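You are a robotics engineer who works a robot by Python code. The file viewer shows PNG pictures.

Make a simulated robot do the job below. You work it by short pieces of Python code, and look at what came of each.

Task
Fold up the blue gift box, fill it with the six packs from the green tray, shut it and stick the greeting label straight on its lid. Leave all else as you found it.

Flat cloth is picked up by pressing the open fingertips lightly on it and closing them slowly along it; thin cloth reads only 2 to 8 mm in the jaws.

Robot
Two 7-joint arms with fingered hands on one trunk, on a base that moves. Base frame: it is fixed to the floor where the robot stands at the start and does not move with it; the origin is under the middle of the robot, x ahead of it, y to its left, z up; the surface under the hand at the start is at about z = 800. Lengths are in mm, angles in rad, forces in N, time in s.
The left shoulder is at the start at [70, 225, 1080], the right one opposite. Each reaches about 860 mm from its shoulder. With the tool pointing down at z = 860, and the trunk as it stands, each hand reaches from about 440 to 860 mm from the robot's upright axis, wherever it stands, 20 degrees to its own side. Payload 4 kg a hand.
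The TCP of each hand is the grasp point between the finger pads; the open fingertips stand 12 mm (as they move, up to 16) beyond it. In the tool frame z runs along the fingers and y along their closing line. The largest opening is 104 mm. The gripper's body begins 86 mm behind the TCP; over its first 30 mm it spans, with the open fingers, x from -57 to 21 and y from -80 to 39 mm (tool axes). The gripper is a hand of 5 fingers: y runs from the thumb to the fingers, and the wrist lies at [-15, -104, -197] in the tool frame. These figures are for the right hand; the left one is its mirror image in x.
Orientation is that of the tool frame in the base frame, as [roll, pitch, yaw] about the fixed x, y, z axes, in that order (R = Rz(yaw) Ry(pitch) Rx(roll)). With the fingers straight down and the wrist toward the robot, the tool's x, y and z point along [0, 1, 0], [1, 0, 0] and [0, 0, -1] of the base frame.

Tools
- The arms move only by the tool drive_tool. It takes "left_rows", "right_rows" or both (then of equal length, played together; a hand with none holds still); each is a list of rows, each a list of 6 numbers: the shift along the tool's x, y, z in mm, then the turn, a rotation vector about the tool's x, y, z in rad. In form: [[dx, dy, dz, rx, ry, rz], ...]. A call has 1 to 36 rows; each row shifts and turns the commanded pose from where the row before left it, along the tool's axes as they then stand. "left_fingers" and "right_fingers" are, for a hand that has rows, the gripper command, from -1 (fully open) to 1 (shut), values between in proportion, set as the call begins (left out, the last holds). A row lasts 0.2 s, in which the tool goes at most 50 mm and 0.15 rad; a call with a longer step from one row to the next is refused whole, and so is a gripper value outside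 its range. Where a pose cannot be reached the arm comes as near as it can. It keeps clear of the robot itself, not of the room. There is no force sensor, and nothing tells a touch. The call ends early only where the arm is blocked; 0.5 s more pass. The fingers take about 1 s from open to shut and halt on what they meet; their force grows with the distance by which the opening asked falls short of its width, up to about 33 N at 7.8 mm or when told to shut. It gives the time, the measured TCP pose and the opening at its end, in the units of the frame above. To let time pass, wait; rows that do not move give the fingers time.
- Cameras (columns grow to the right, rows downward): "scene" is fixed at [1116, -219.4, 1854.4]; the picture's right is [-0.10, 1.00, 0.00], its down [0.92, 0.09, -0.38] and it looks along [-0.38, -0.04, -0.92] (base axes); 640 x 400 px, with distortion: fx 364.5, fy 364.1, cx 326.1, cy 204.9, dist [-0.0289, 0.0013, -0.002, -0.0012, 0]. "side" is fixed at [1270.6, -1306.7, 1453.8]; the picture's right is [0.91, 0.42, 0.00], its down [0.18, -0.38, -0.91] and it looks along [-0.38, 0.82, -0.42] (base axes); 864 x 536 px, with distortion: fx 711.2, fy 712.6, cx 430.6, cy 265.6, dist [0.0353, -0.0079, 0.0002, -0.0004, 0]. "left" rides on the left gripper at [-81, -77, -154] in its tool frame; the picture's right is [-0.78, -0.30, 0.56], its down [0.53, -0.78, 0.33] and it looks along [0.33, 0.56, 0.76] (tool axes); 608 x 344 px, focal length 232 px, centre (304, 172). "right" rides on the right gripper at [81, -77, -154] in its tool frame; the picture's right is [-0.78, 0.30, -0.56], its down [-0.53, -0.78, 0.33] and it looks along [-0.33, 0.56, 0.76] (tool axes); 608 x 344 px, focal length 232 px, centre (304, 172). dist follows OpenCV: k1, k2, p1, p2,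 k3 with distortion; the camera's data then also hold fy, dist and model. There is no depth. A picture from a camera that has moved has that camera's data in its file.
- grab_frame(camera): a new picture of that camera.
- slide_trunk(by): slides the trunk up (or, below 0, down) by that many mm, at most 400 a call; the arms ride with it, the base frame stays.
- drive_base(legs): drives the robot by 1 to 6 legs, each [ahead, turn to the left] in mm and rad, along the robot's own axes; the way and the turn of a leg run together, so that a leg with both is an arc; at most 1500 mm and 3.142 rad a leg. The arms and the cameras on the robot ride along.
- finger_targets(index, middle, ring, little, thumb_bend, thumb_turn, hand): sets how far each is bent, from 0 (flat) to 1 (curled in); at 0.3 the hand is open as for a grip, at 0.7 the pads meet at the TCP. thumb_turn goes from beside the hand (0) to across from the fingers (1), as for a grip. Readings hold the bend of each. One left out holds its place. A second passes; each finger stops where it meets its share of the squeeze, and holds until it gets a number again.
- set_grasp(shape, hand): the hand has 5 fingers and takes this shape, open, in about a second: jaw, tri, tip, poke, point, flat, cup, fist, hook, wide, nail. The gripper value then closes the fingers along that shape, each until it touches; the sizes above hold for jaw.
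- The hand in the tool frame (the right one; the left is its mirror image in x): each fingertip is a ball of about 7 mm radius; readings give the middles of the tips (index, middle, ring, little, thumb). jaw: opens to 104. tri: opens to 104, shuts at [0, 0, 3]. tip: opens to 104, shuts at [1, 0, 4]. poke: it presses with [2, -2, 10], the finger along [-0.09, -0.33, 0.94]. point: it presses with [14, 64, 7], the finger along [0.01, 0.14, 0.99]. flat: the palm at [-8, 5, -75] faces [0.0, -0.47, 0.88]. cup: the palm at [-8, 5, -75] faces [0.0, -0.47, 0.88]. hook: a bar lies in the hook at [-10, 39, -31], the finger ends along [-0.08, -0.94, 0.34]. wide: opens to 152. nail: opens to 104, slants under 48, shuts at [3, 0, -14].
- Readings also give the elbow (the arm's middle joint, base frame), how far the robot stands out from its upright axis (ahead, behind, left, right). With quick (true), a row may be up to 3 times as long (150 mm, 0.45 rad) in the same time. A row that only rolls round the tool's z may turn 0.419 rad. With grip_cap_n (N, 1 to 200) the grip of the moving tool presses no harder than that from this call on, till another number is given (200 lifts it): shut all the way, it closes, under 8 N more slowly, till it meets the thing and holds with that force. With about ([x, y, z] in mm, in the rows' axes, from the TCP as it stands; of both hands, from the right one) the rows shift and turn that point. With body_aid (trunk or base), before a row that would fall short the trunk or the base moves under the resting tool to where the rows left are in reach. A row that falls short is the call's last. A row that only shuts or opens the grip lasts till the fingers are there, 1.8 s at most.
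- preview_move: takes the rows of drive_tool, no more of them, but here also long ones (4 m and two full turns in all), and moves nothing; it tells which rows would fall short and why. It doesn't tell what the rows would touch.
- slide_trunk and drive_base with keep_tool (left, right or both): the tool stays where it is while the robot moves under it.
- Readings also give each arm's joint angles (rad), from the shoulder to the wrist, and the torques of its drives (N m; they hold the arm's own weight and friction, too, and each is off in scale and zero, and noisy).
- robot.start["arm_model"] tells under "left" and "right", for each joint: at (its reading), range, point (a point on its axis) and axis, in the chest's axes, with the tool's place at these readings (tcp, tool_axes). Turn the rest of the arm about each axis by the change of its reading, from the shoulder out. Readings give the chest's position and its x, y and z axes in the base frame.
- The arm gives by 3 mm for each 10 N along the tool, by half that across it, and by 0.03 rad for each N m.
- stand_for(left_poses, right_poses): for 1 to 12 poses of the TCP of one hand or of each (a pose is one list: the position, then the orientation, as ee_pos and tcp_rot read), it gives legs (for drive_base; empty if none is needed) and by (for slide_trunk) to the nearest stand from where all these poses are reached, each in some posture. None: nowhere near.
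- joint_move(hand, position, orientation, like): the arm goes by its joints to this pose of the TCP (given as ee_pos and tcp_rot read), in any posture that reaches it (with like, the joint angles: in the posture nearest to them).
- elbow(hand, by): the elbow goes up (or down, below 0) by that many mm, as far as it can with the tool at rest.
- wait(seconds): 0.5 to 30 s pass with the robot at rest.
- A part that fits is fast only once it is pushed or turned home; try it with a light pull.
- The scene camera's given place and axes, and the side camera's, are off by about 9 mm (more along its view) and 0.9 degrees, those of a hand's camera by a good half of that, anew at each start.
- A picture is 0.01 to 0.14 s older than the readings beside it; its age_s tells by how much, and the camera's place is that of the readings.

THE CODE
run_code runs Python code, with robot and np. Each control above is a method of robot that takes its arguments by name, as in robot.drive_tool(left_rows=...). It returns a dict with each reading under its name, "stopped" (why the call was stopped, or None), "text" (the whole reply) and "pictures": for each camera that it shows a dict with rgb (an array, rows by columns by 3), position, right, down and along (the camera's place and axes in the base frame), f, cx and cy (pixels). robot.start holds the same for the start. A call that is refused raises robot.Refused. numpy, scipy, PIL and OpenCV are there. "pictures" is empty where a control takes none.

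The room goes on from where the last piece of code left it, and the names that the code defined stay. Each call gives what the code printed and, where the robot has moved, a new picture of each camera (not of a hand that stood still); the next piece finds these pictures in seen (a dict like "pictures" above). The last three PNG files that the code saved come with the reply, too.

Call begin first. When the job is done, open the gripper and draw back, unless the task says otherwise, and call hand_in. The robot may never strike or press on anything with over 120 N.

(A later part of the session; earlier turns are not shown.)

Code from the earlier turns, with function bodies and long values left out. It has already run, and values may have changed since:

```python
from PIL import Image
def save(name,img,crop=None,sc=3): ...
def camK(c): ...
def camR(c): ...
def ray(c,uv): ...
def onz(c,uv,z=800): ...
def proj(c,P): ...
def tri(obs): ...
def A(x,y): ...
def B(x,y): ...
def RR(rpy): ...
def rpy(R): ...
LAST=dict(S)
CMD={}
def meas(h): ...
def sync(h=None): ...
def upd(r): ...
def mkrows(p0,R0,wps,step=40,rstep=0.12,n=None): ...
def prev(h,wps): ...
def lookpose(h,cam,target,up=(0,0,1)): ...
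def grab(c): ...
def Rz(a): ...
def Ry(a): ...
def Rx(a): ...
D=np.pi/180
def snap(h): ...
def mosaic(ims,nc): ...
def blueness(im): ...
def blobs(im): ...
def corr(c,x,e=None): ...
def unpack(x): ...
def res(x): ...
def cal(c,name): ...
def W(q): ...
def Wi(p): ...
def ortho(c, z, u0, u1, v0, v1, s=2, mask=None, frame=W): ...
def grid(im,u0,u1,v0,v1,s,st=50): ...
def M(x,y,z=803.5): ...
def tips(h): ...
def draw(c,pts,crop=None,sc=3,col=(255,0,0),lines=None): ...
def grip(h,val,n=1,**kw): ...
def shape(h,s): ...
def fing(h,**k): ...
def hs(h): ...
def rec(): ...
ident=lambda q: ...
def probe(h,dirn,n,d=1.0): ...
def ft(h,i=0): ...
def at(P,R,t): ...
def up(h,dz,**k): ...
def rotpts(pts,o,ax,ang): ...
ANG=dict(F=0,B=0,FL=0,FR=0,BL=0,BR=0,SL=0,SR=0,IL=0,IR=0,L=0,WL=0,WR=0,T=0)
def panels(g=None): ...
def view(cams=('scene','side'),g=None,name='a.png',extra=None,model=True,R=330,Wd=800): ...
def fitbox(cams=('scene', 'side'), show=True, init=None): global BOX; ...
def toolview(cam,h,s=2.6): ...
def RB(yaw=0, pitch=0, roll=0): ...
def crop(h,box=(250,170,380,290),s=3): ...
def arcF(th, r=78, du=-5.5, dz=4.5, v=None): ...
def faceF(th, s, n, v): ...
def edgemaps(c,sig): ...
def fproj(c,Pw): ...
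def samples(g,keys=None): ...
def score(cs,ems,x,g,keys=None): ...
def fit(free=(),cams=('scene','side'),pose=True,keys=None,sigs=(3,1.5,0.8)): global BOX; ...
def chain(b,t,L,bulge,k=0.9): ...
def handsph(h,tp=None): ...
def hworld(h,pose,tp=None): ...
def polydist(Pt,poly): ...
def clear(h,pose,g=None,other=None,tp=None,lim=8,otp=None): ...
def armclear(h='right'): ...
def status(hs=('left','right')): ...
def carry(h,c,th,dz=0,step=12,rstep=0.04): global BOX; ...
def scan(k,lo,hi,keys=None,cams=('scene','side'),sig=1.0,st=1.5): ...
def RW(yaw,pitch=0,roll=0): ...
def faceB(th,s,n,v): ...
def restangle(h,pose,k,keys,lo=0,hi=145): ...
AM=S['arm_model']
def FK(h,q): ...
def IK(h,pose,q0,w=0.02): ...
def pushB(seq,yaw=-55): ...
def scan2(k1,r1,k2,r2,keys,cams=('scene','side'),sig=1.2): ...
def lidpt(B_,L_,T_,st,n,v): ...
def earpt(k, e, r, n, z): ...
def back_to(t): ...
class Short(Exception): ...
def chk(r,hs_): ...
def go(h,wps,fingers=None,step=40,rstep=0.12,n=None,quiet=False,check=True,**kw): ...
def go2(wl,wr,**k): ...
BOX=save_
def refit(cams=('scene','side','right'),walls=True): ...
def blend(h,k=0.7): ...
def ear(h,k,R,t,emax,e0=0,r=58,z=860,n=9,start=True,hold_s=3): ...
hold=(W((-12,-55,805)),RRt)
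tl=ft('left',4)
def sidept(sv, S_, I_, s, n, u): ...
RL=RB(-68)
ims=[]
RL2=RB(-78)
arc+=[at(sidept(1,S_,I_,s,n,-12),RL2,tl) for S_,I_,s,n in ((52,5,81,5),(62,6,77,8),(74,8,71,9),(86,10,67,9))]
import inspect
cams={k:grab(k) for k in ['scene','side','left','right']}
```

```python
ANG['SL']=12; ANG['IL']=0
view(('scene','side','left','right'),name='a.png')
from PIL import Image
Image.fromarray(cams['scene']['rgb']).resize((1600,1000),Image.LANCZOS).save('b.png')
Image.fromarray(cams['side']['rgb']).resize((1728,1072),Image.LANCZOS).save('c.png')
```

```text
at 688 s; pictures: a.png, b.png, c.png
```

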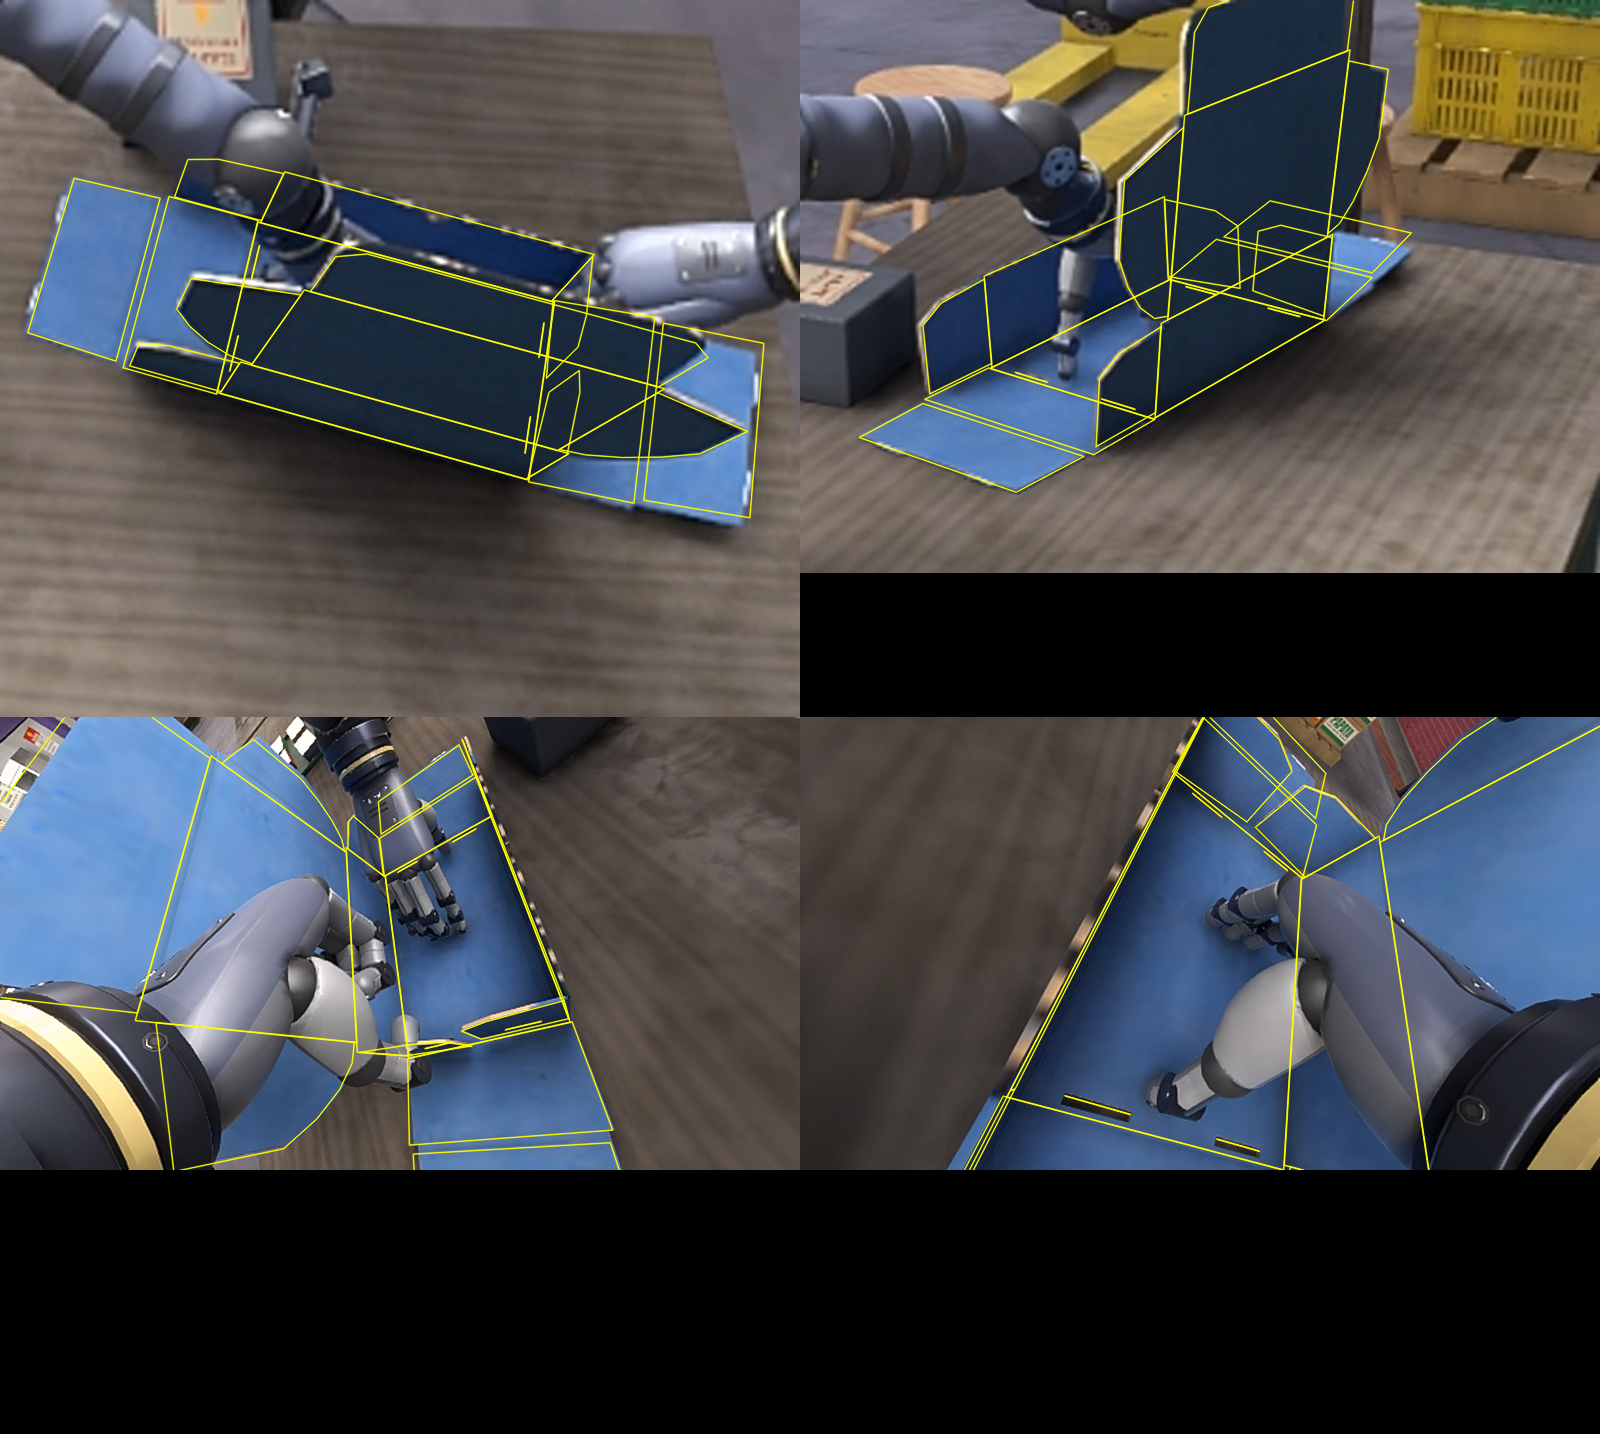

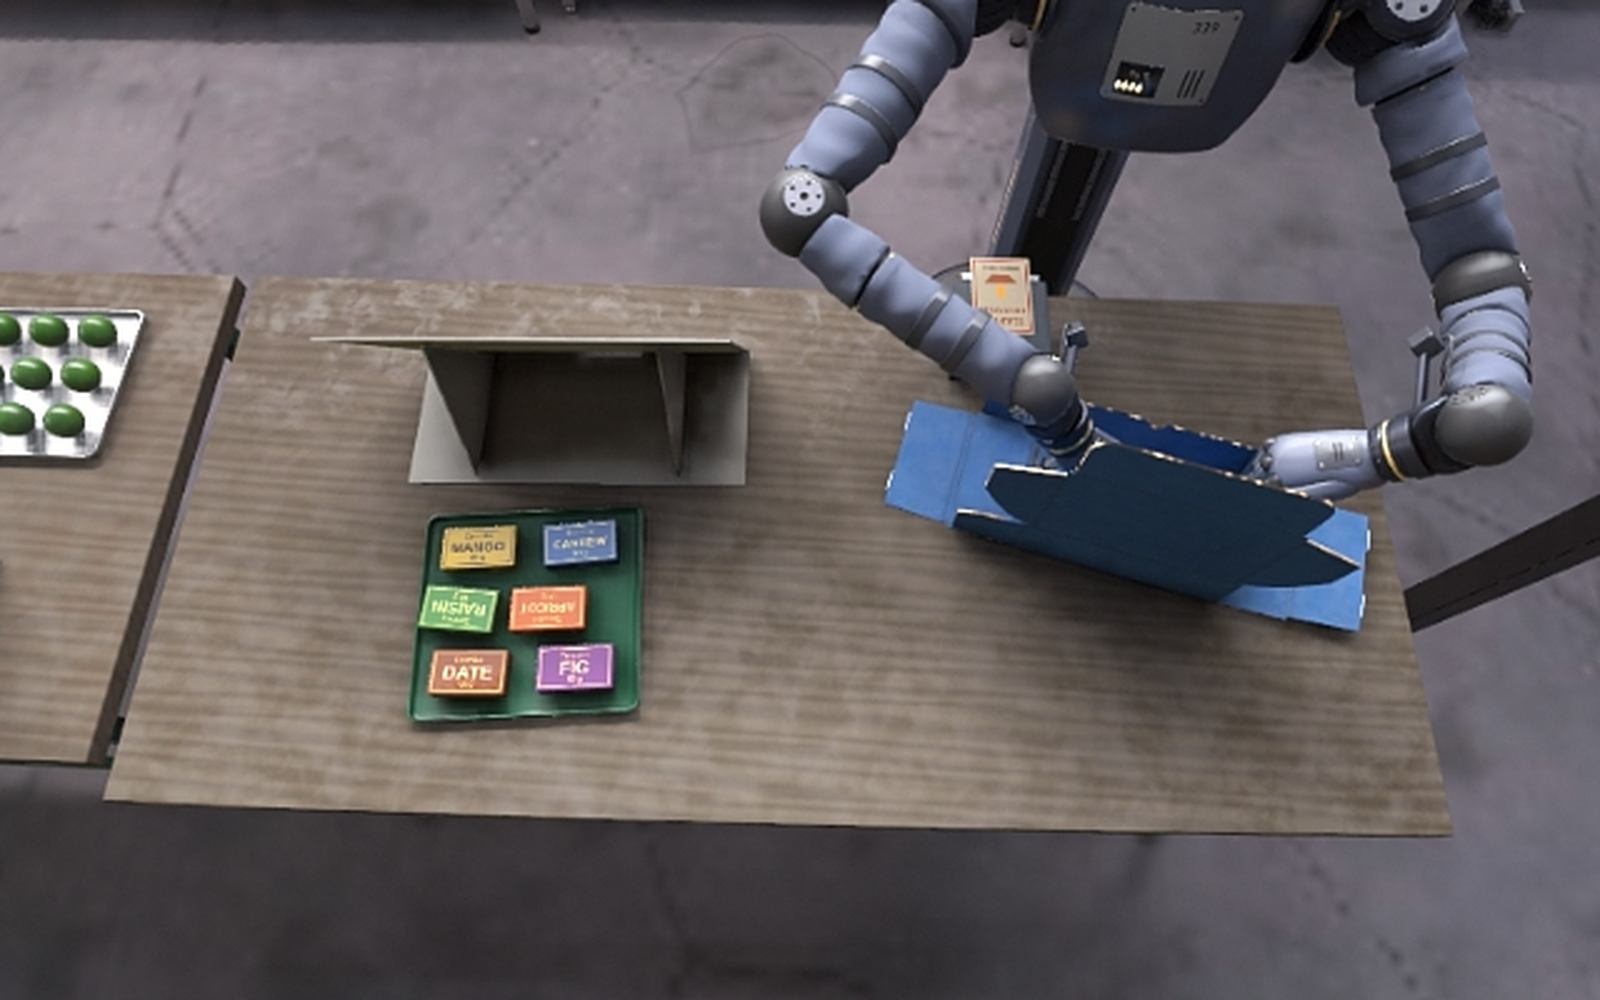

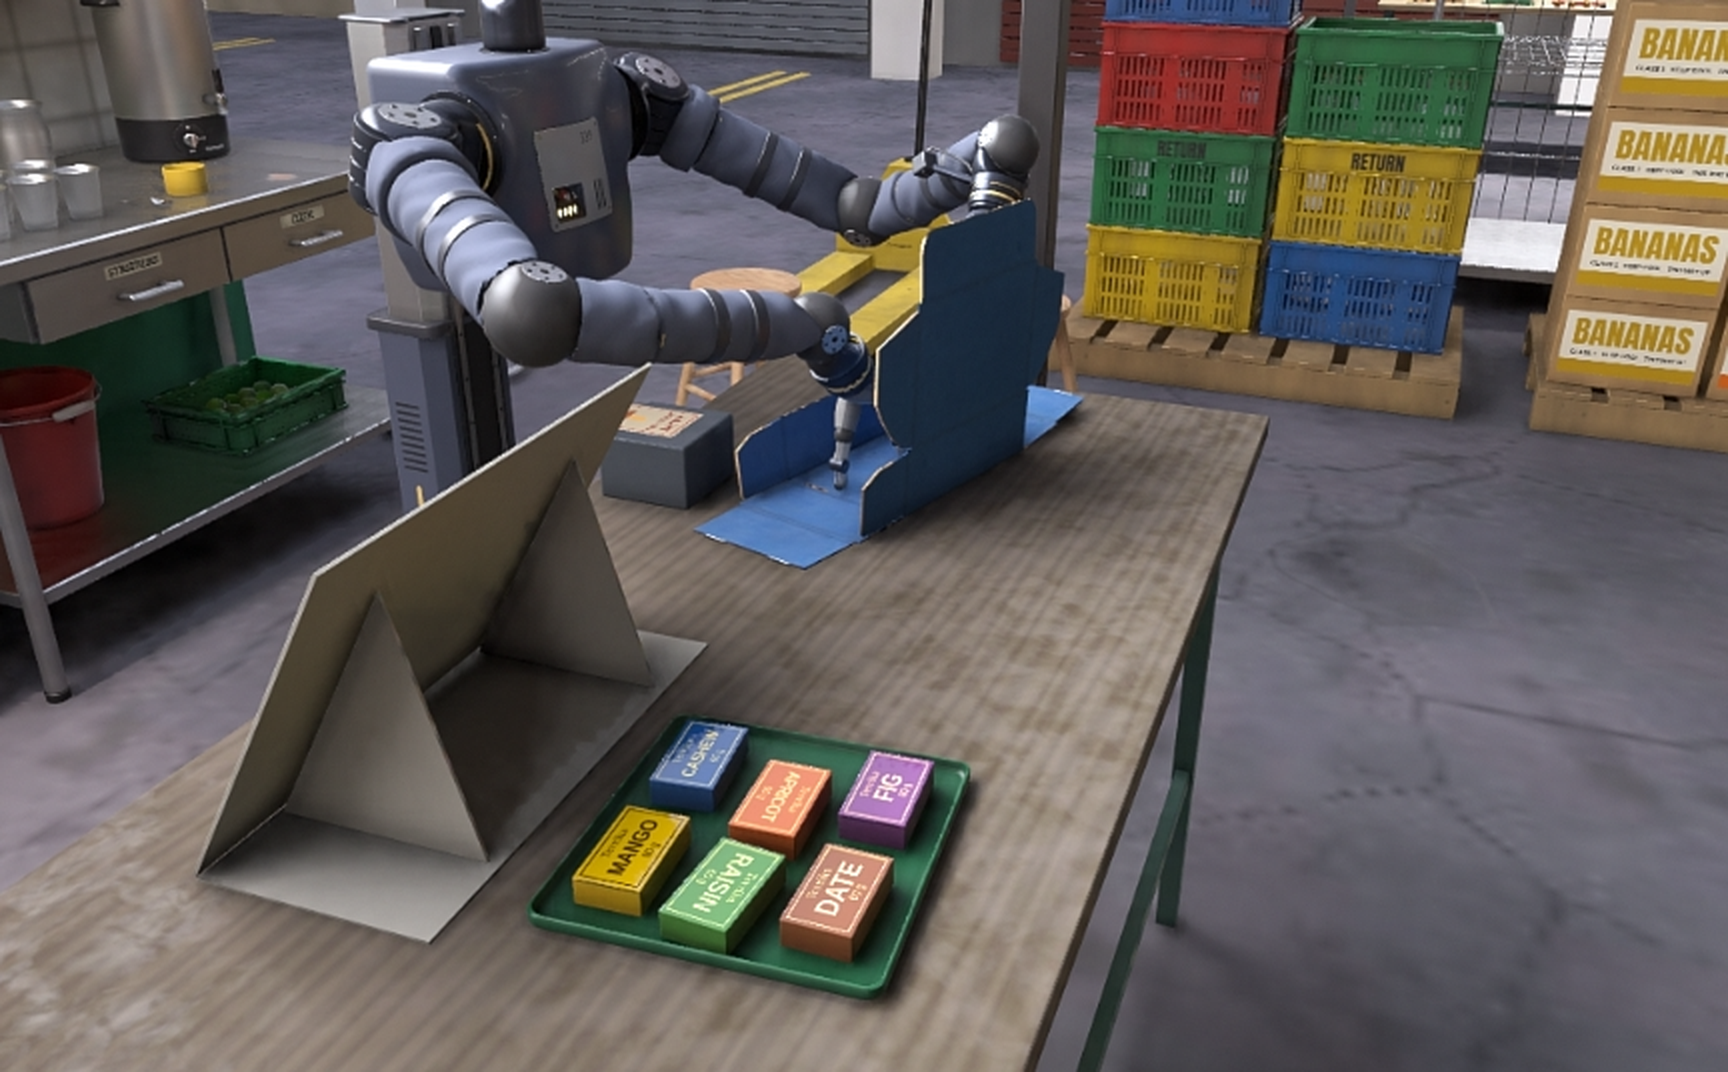

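```python
for s in (0,2,4,6,8):
    pass
print(hs('left')); print(tips('left')); print(tl)
ANG['SL']=5
c=cal(grab('scene'),'scene'); c2=cal(grab('side'),'side')
outs=[]
for S_,I_ in ((3,0),(6,0)):
    L=[W(p) for k,p in panels({'SL':S_,'IL':I_}).items() if k in('SL','IL')]
    u=proj(c,W((0,240,810)))[0]; outs.append(draw(c,None,(int(u[0]-50),int(u[1]-40),int(u[0]+50),int(u[1]+40)),8,lines=L))
    u=proj(c2,W((0,240,810)))[0]; outs.append(draw(c2,None,(int(u[0]-50),int(u[1]-40),int(u[0]+50),int(u[1]+40)),8,lines=L))
Image.fromarray(mosaic(outs,2)).save('a.png')
```

```text
left fingers 23.2 [0.95, 0.93, 0.95, 0.96, 0.42, 1.0] [[-4.9, -13.1, -49.1], [9.3, -3.7, -47.2], [25.0, -7.0, -55.7], [37.0, -8.5, -61.9], [-1.1, -29.1, -14.3]]
None
[[ 664.8  258.   990.3]
 [ 679.1  248.7  988.3]
 [ 694.8  252.1  996.7]
 [ 706.8  253.6 1002.9]
 [ 668.4  274.1  955.5]]
[ -0.9 -29.  -15.6]
at 690 s; pictures: a.png
```

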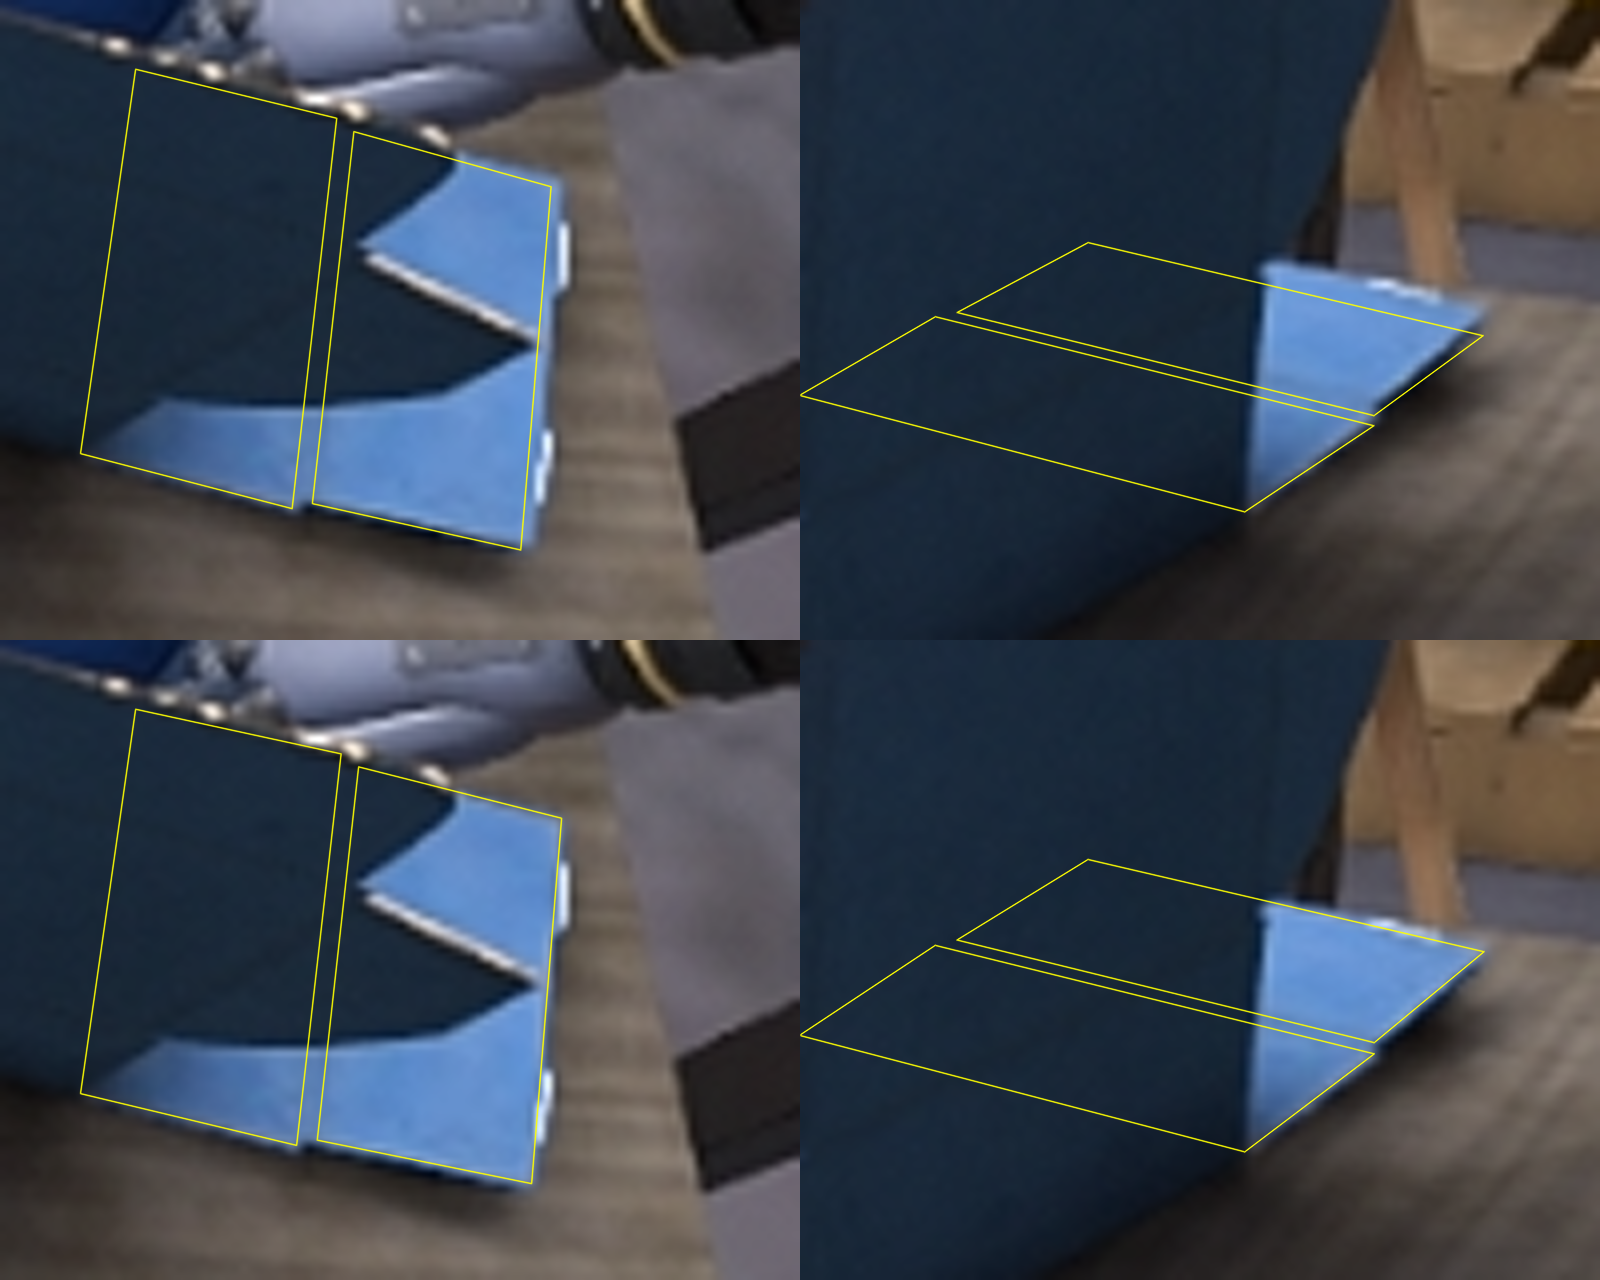

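```python
ANG['SL']=5.5;ANG['IL']=0
tl=ft('left',4)
pol=lambda sv,ph,r,u:W((u,sv*(128+r*np.cos(ph*D)),802.5+r*np.sin(ph*D)))
R1=RB(-80,10)
u0=-12
pre=[at(W((u0,312,950)),R1,tl),at(W((u0,312,815)),R1,tl),at(W((u0,305,808)),R1,tl),at(W((u0,281,807.5)),R1,tl)]
lift=[at(pol(1,a,r,u0),R1,tl) for a,r in((8,149),(15,145),(22,142),(30,140))]
SI=[(s,25) for s in range(30,91,10)]+[(90,i) for i in range(35,116,10)]
roll=[at(sidept(1,s,i,56,8.3,u0),R1,tl) for s,i in SI]
prev('left',pre+lift+roll)
print(clear('left',pre[-1],other=CMD['right']))
for (s,i),p in zip(SI,roll): print(s,i,Wi(p[0]).round(),clear('left',p,{'SL':s,'IL':i},other=CMD['right']))
print(np.round(AM['left']['range'],2))
q=np.array(LAST['left_joints']) if 'left_joints' in LAST else None
print([k for k in LAST if 'left' in k])
```

```text
every row is in reach
left fingertips at the last pose, as now bent (base frame): [[651.0, 197.0, 907.0], [664.0, 187.0, 907.0], [680.0, 191.0, 914.0], [692.0, 193.0, 921.0], [655.0, 207.0, 871.0]]
{'IL:t3': -2, 'IL:t2': 2, 'IL:m2': 4, 'IL:m3': 4, 'IL:i2': 5, 'IL:i3': 5, 'tab:t3': 0, 'tab:t2': 5, 'hands m1-m2': 204}
30 25 [ -6. 210. 879.] {'IL:t3': 0, 'IL:t2': 6, 'IL:l2': 8, 'IL:l3': 8, 'hands m1-l1': 174}
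40 25 [ -6. 193. 897.] {'IL:t3': 0, 'IL:l2': 5, 'IL:l3': 5, 'hands m1-l1': 164}
50 25 [ -6. 174. 912.] {'IL:t3': 0, 'IL:l2': 2, 'IL:l3': 2, 'IL:r2': 5, 'IL:r3': 5, 'IL:i3': 7, 'hands m1-l1': 154}
60 25 [ -6. 152. 923.] {'IL:t3': 0, 'IL:l2': 2, 'IL:l3': 2, 'IL:r2': 2, 'IL:r3': 2, 'IL:i3': 4, 'IL:i2': 6, 'hands m1-l1': 142}
70 25 [ -6. 129. 931.] {'IL:t3': 0, 'IL:r2': 0, 'IL:r3': 0, 'IL:l2': 3, 'IL:l3': 3, 'IL:i2': 3, 'IL:i3': 3, 'IL:m3': 7, 'IL:m2': 8, 'hands m1-l1': 129}
80 25 [ -6. 104. 934.] {'IL:t3': 0, 'IL:r2': 0, 'IL:r3': 0, 'IL:i2': 1, 'IL:i3': 1, 'IL:l2': 5, 'IL:l3': 5, 'IL:m2': 5, 'IL:m3': 5, 'hands m1-palm': 115}
90 25 [ -6.  80. 933.] {'IL:t3': 0, 'IL:i2': 0, 'IL:i3': 0, 'IL:r2': 2, 'IL:r3': 2, 'IL:m2': 4, 'IL:m3': 4, 'IL:l2': 7, 'hands m1-palm': 96}
90 35 [ -6.  70. 929.] {'IL:t3': 0, 'IL:i2': 2, 'IL:i3': 2, 'IL:m2': 4, 'IL:m3': 4, 'IL:r2': 5, 'IL:r3': 5, 'hands m1-palm': 87}
90 45 [ -6.  61. 924.] {'IL:t3': 0, 'IL:i2': 4, 'IL:i3': 4, 'IL:m2': 5, 'IL:m3': 5, 'hands m1-palm': 77}
90 55 [ -6.  53. 917.] {'IL:t3': 0, 'IL:m2': 8, 'IL:m3': 8, 'IL:i2': 8, 'IL:i3': 8, 'hands m1-palm': 67}
90 65 [ -6.  47. 909.] {'IL:t3': 0, 'hands m1-palm': 57}
90 75 [ -6.  41. 900.] {'IL:t3': 0, 'hands m1-palm': 46}
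90 85 [ -6.  38. 890.] {'IL:t3': 0, 'IL:t2': 6, 'hands m1-palm': 37}
90 95 [ -6.  36. 880.] {'IL:t3': 0, 'IL:t2': 3, 'hands m1-palm': 28}
90 105 [ -6.  36. 870.] {'IL:t3': -1, 'IL:t2': -1, 'hands m1-palm': 21}
90 115 [ -6.  37. 860.] {'IL:t3': -4, 'IL:t2': -4, 'hands m1-palm': 18}
[[-1.1  3. ]
 [-0.4  2.6]
 [-2.6  2.6]
 [ 0.   2.5]
 [-2.9  2.9]
 [-2.   2. ]
 [-3.   3. ]]
['left_ee_pos', 'left_tcp_rot', 'left_opening', 'left_shape', 'left_bend', 'left_fingertips', 'left_joint angles', 'left_joint torques', 'left_elbow', 'trunk travel left (down, up)', "left joints allow a turn about the tool's z of", 'left hand out of reach, approached as far as the arm can']
at 692 s; pictures: scene, side
```

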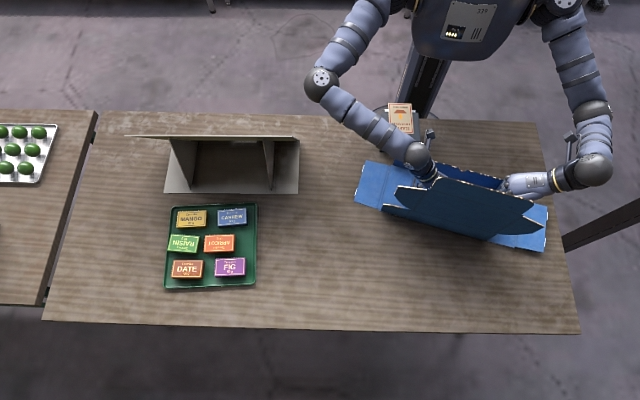

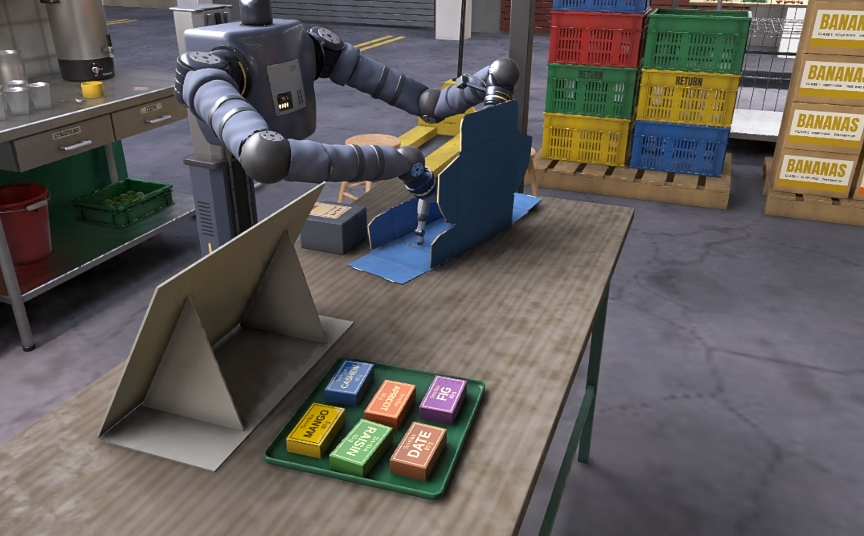

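```python
go('left',pre[:2],quiet=True)
go('left',pre[2:],step=8)
go('left',lift,step=8,quiet=True)
go('left',[at(sidept(1,s,25,58,8.3,u0),R1,tl) for s in (30,40)],step=8)
ANG['SL']=40;ANG['IL']=25
view(('scene','side','left','right'))
print(Wi(tips('left')[4]))
```

```text
L [ -5.7 251.5 799.4] err [-0.2  1.   0.9] [ 0.2 -0.1  0.2] j [ 0.9  0.6 -0.5  0.9  1.6 -1.6 -1.6] elb [408. 501. 987.] 
L [ -4.7 194.3 898.6] err [0.8 0.4 0.1] [ 0.2 -0.1  0.2] j [ 0.9  0.6 -0.5  1.2  1.6 -1.6 -1.2] elb [ 408.  511. 1000.] 
[-11.3 224.8 907.7]
at 703 s; pictures: scene, left, side, a.png
```

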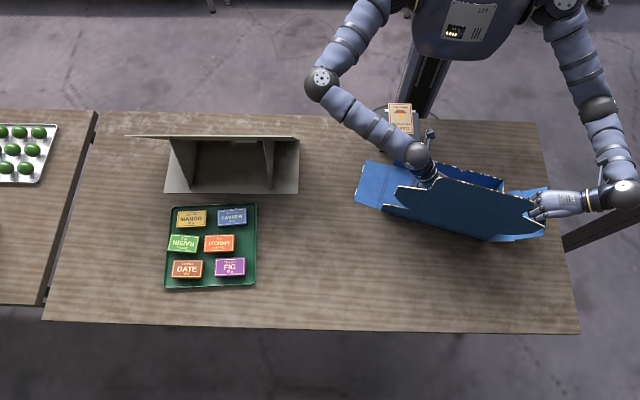

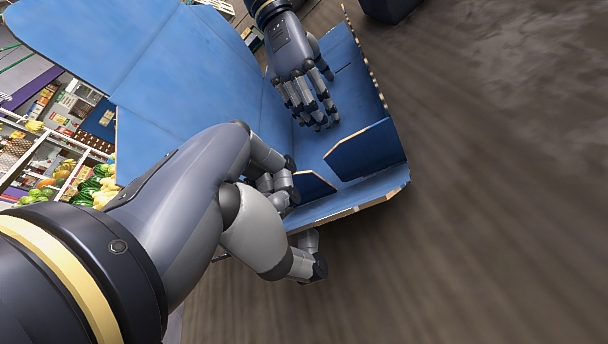

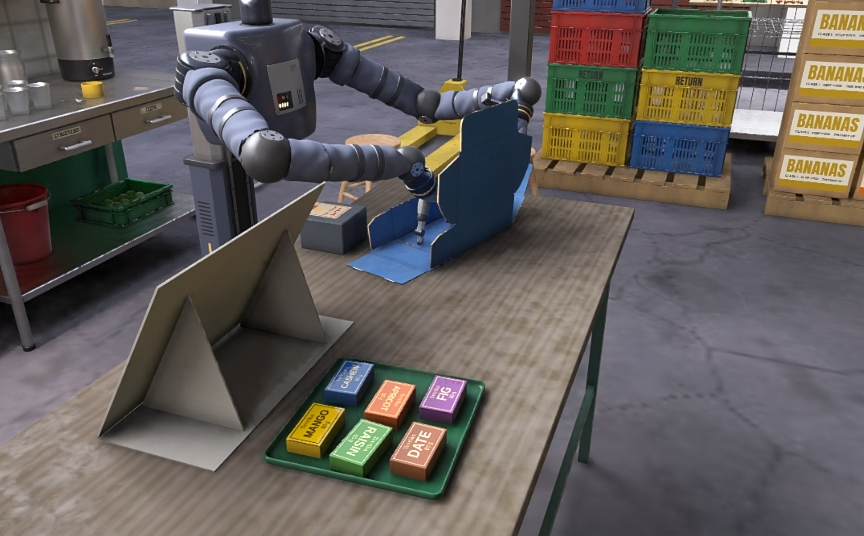

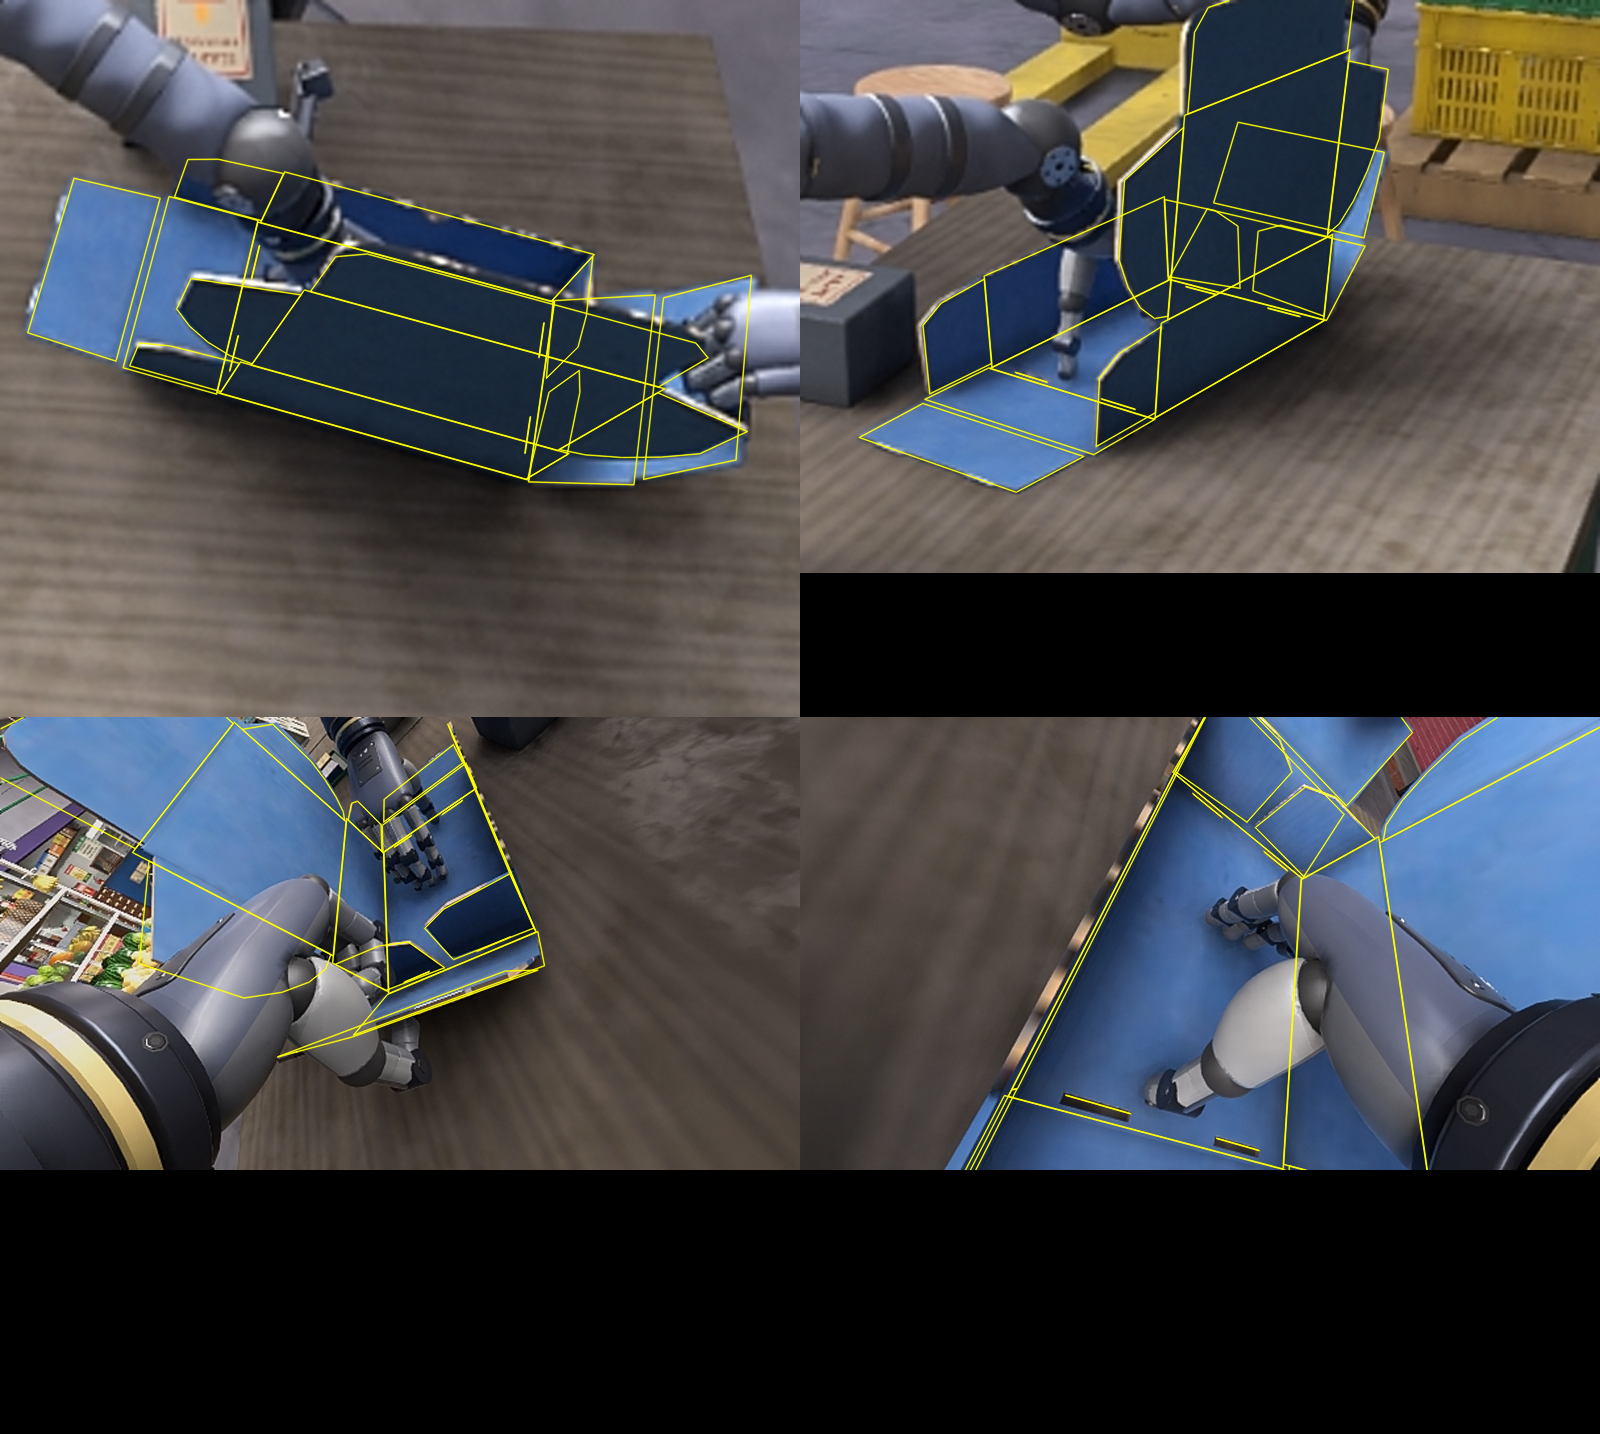

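```python
go('left',[at(sidept(1,s,i,58,8.3,u0),R1,tl) for s,i in [(50,25),(60,25),(70,25),(80,25),(90,25),(90,35),(90,45),(90,55)]],step=8)
ANG['SL']=90;ANG['IL']=55
view(('scene','side','left','right'))
print(Wi(tips('left')[4]));status()
```

```text
L [ -3.9  51.8 920.5] err [1.6 0.3 2.3] [ 0.2 -0.1  0. ] j [ 0.9  0.5 -0.6  1.5  1.5 -1.5 -0.9] elb [424. 463. 979.] 
[-10.4  82.3 929.6]
L [ -3.9  51.8 920.5] err [1.6 0.3 2.3] [ 0.2 -0.1  0. ] j [ 0.9  0.5 -0.6  1.5  1.5 -1.5 -0.9] elb [424. 463. 979.] 
R [-11.3 -54.  812.1] err [1.5 1.5 7.1] [ 1.1 -0.9 -0. ] j [ 1.3  0.6 -1.6  1.6  1.5 -0.7 -0.3] elb [ 458. -280. 1072.] board 103
at 710 s; pictures: scene, left, side, a.png
```

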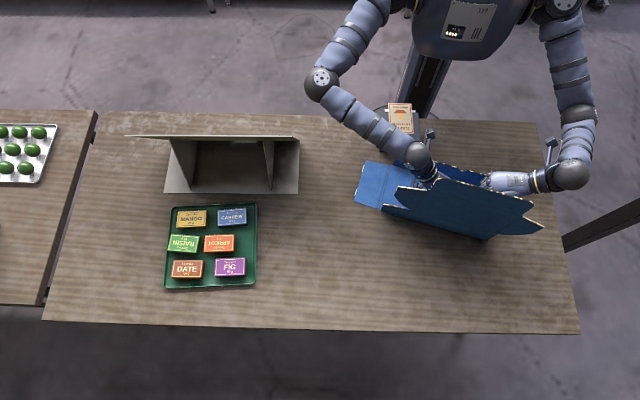

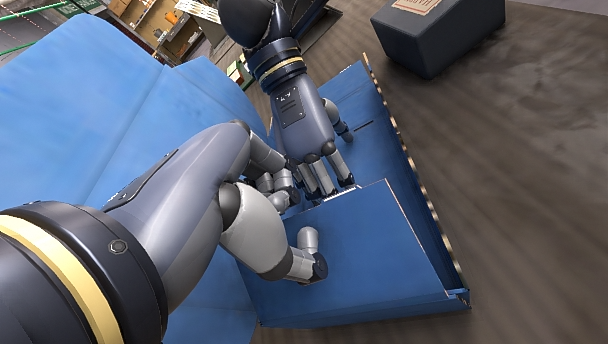

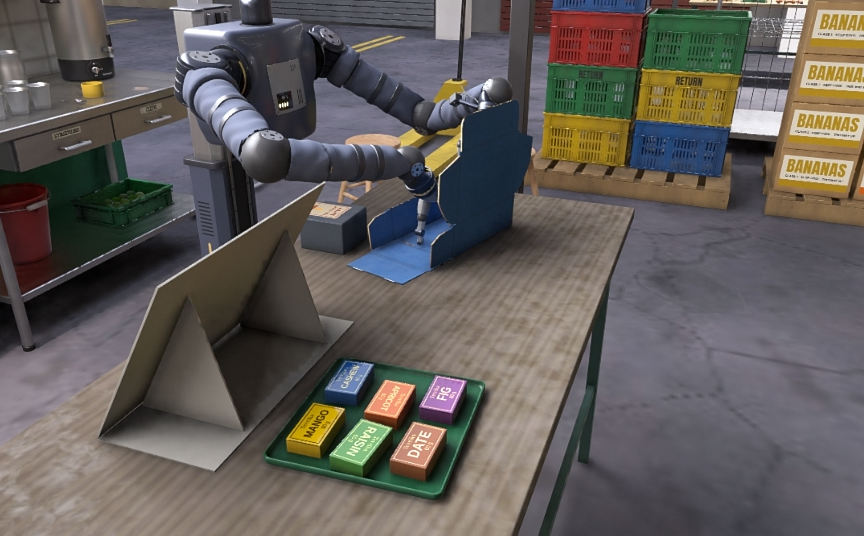

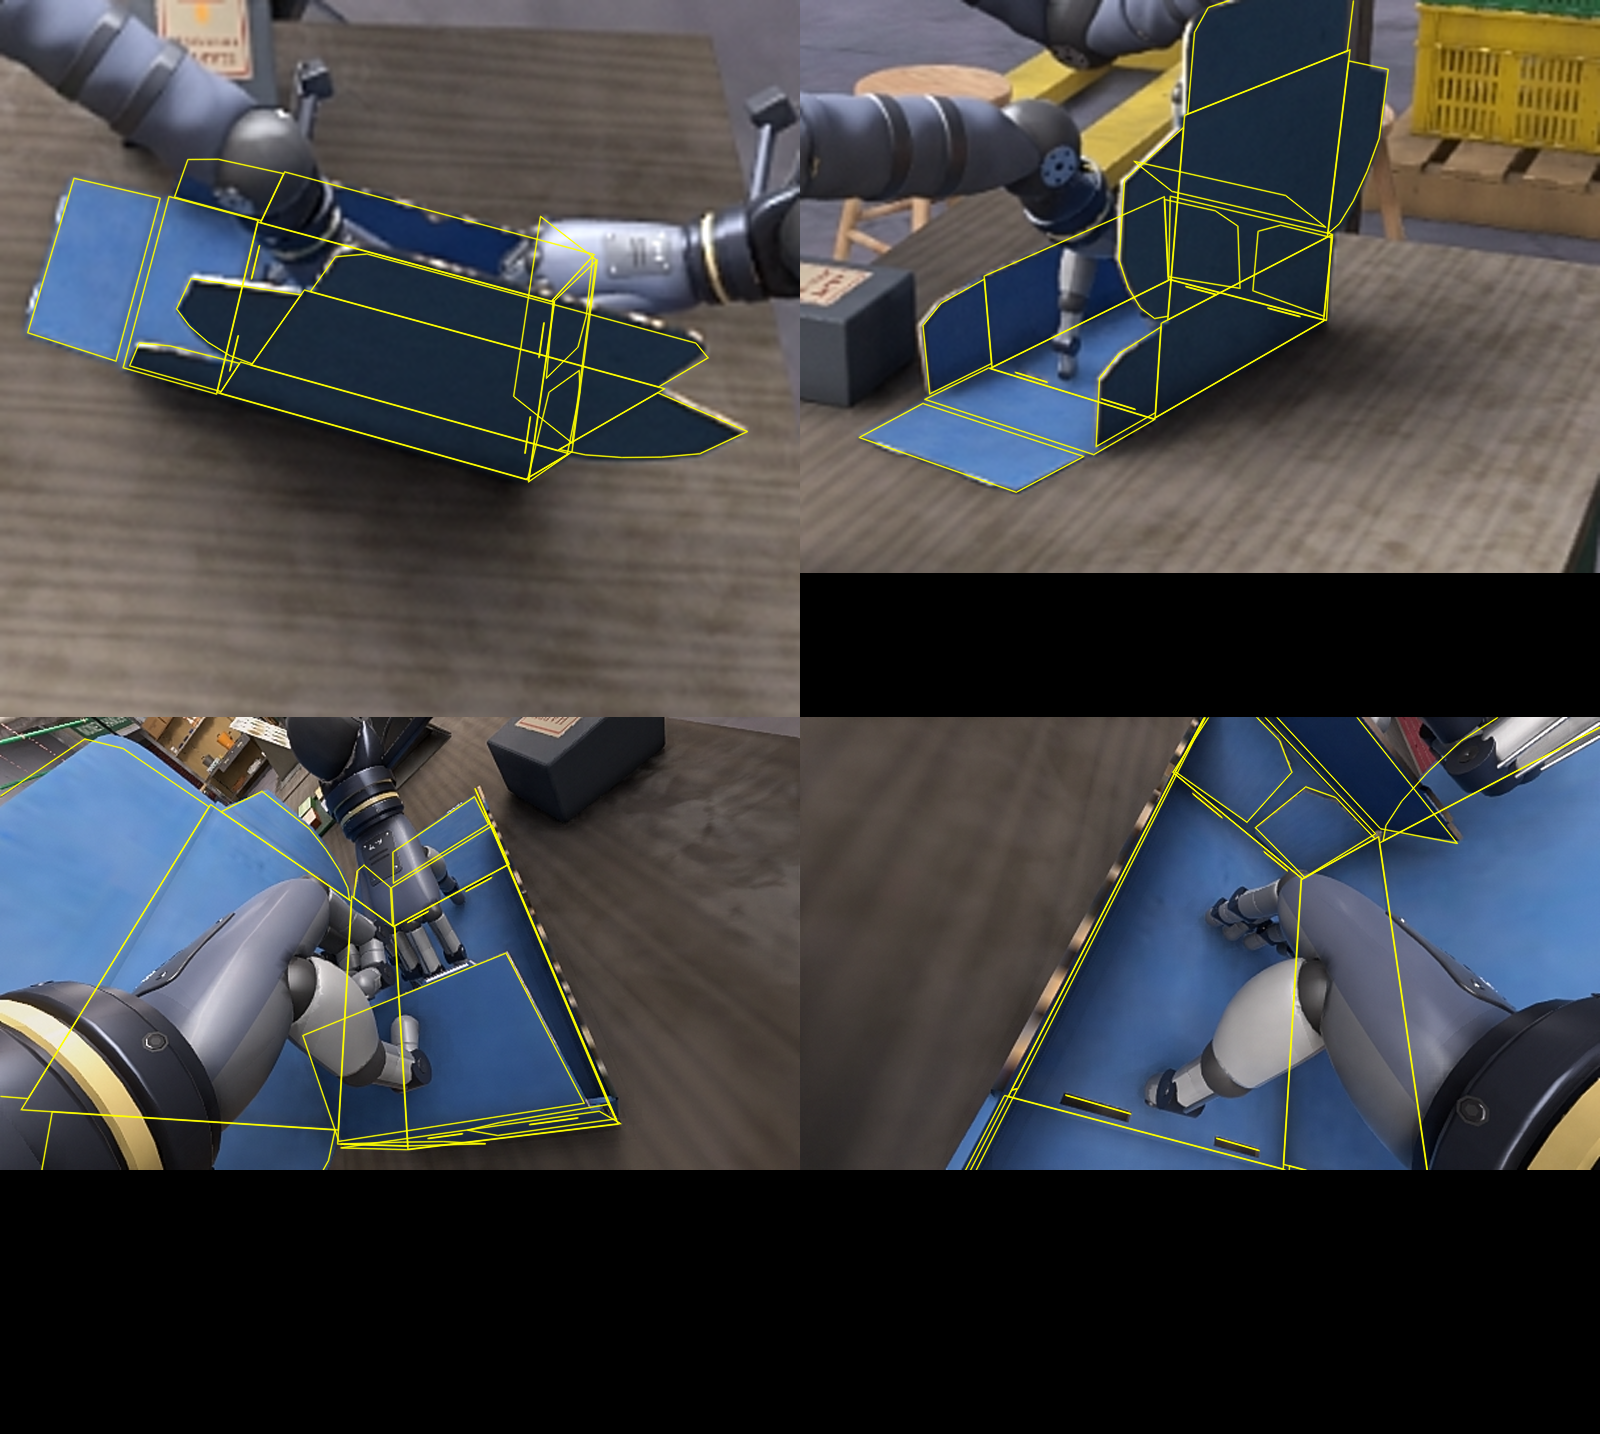

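```python
pl=[(65,58,10),(75,58,10),(85,58,9),(95,58,7),(105,59,5),(113,60,4)]
P=[at(sidept(1,90,i,s,8.3,u0),RB(-80,p),tl) for i,s,p in pl]
for (i,s,p),x in zip(pl,P): print(i,clear('left',x,{'SL':90,'IL':i},other=meas('right')))
```

```text
65 {'IL:t3': 0, 'hands m1-palm': 50}
75 {'IL:t3': 0, 'hands m1-palm': 39}
85 {'IL:t3': 0, 'IL:t2': 6, 'hands m1-palm': 29}
95 {'IL:t3': 0, 'IL:t2': 4, 'hands m1-palm': 18}
105 {'IL:t3': 0, 'IL:t2': 1, 'hands m1-palm': 11}
113 {'IL:t3': -2, 'IL:t2': -2, 'hands m1-m1': 7}
at 710 s; pictures: none, as the robot has not moved
```

```python
pl=[(65,58,10),(75,58,10),(85,58,10),(95,57,10),(103,57,10),(110,57,10)]
P=[at(sidept(1,90,i,s,8.3,u0),RB(-80,p),tl) for i,s,p in pl]
print(clear('left',P[-1],{'SL':90,'IL':110},other=meas('right')))
go('left',P,step=8)
upd(robot.wait(seconds=4))
ANG['IL']=110
view(('scene','side','left','right'))
print(Wi(tips('left')[4]));status()
```

```text
{'IL:t3': -3, 'IL:t2': -3, 'hands m1-palm': 15}
L [ -3.8  36.5 867. ] err [1.7 1.1 2.7] [ 0.4 -0.2  0.1] j [ 0.8  0.4 -0.7  1.4  1.5 -1.4 -1. ] elb [415. 455. 957.] 
[-10.8  67.5 877.1]
L [ -4.6  36.7 866.4] err [0.9 1.4 2.1] [ 0.4 -0.2  0.1] j [ 0.8  0.4 -0.7  1.4  1.5 -1.4 -1. ] elb [415. 455. 957.] 
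R [-11.6 -54.1 812.2] err [1.2 1.4 7.2] [ 1.  -0.9  0. ] j [ 1.3  0.6 -1.6  1.6  1.5 -0.7 -0.3] elb [ 457. -279. 1067.] board 102
at 719 s; pictures: scene, left, side, a.png
```

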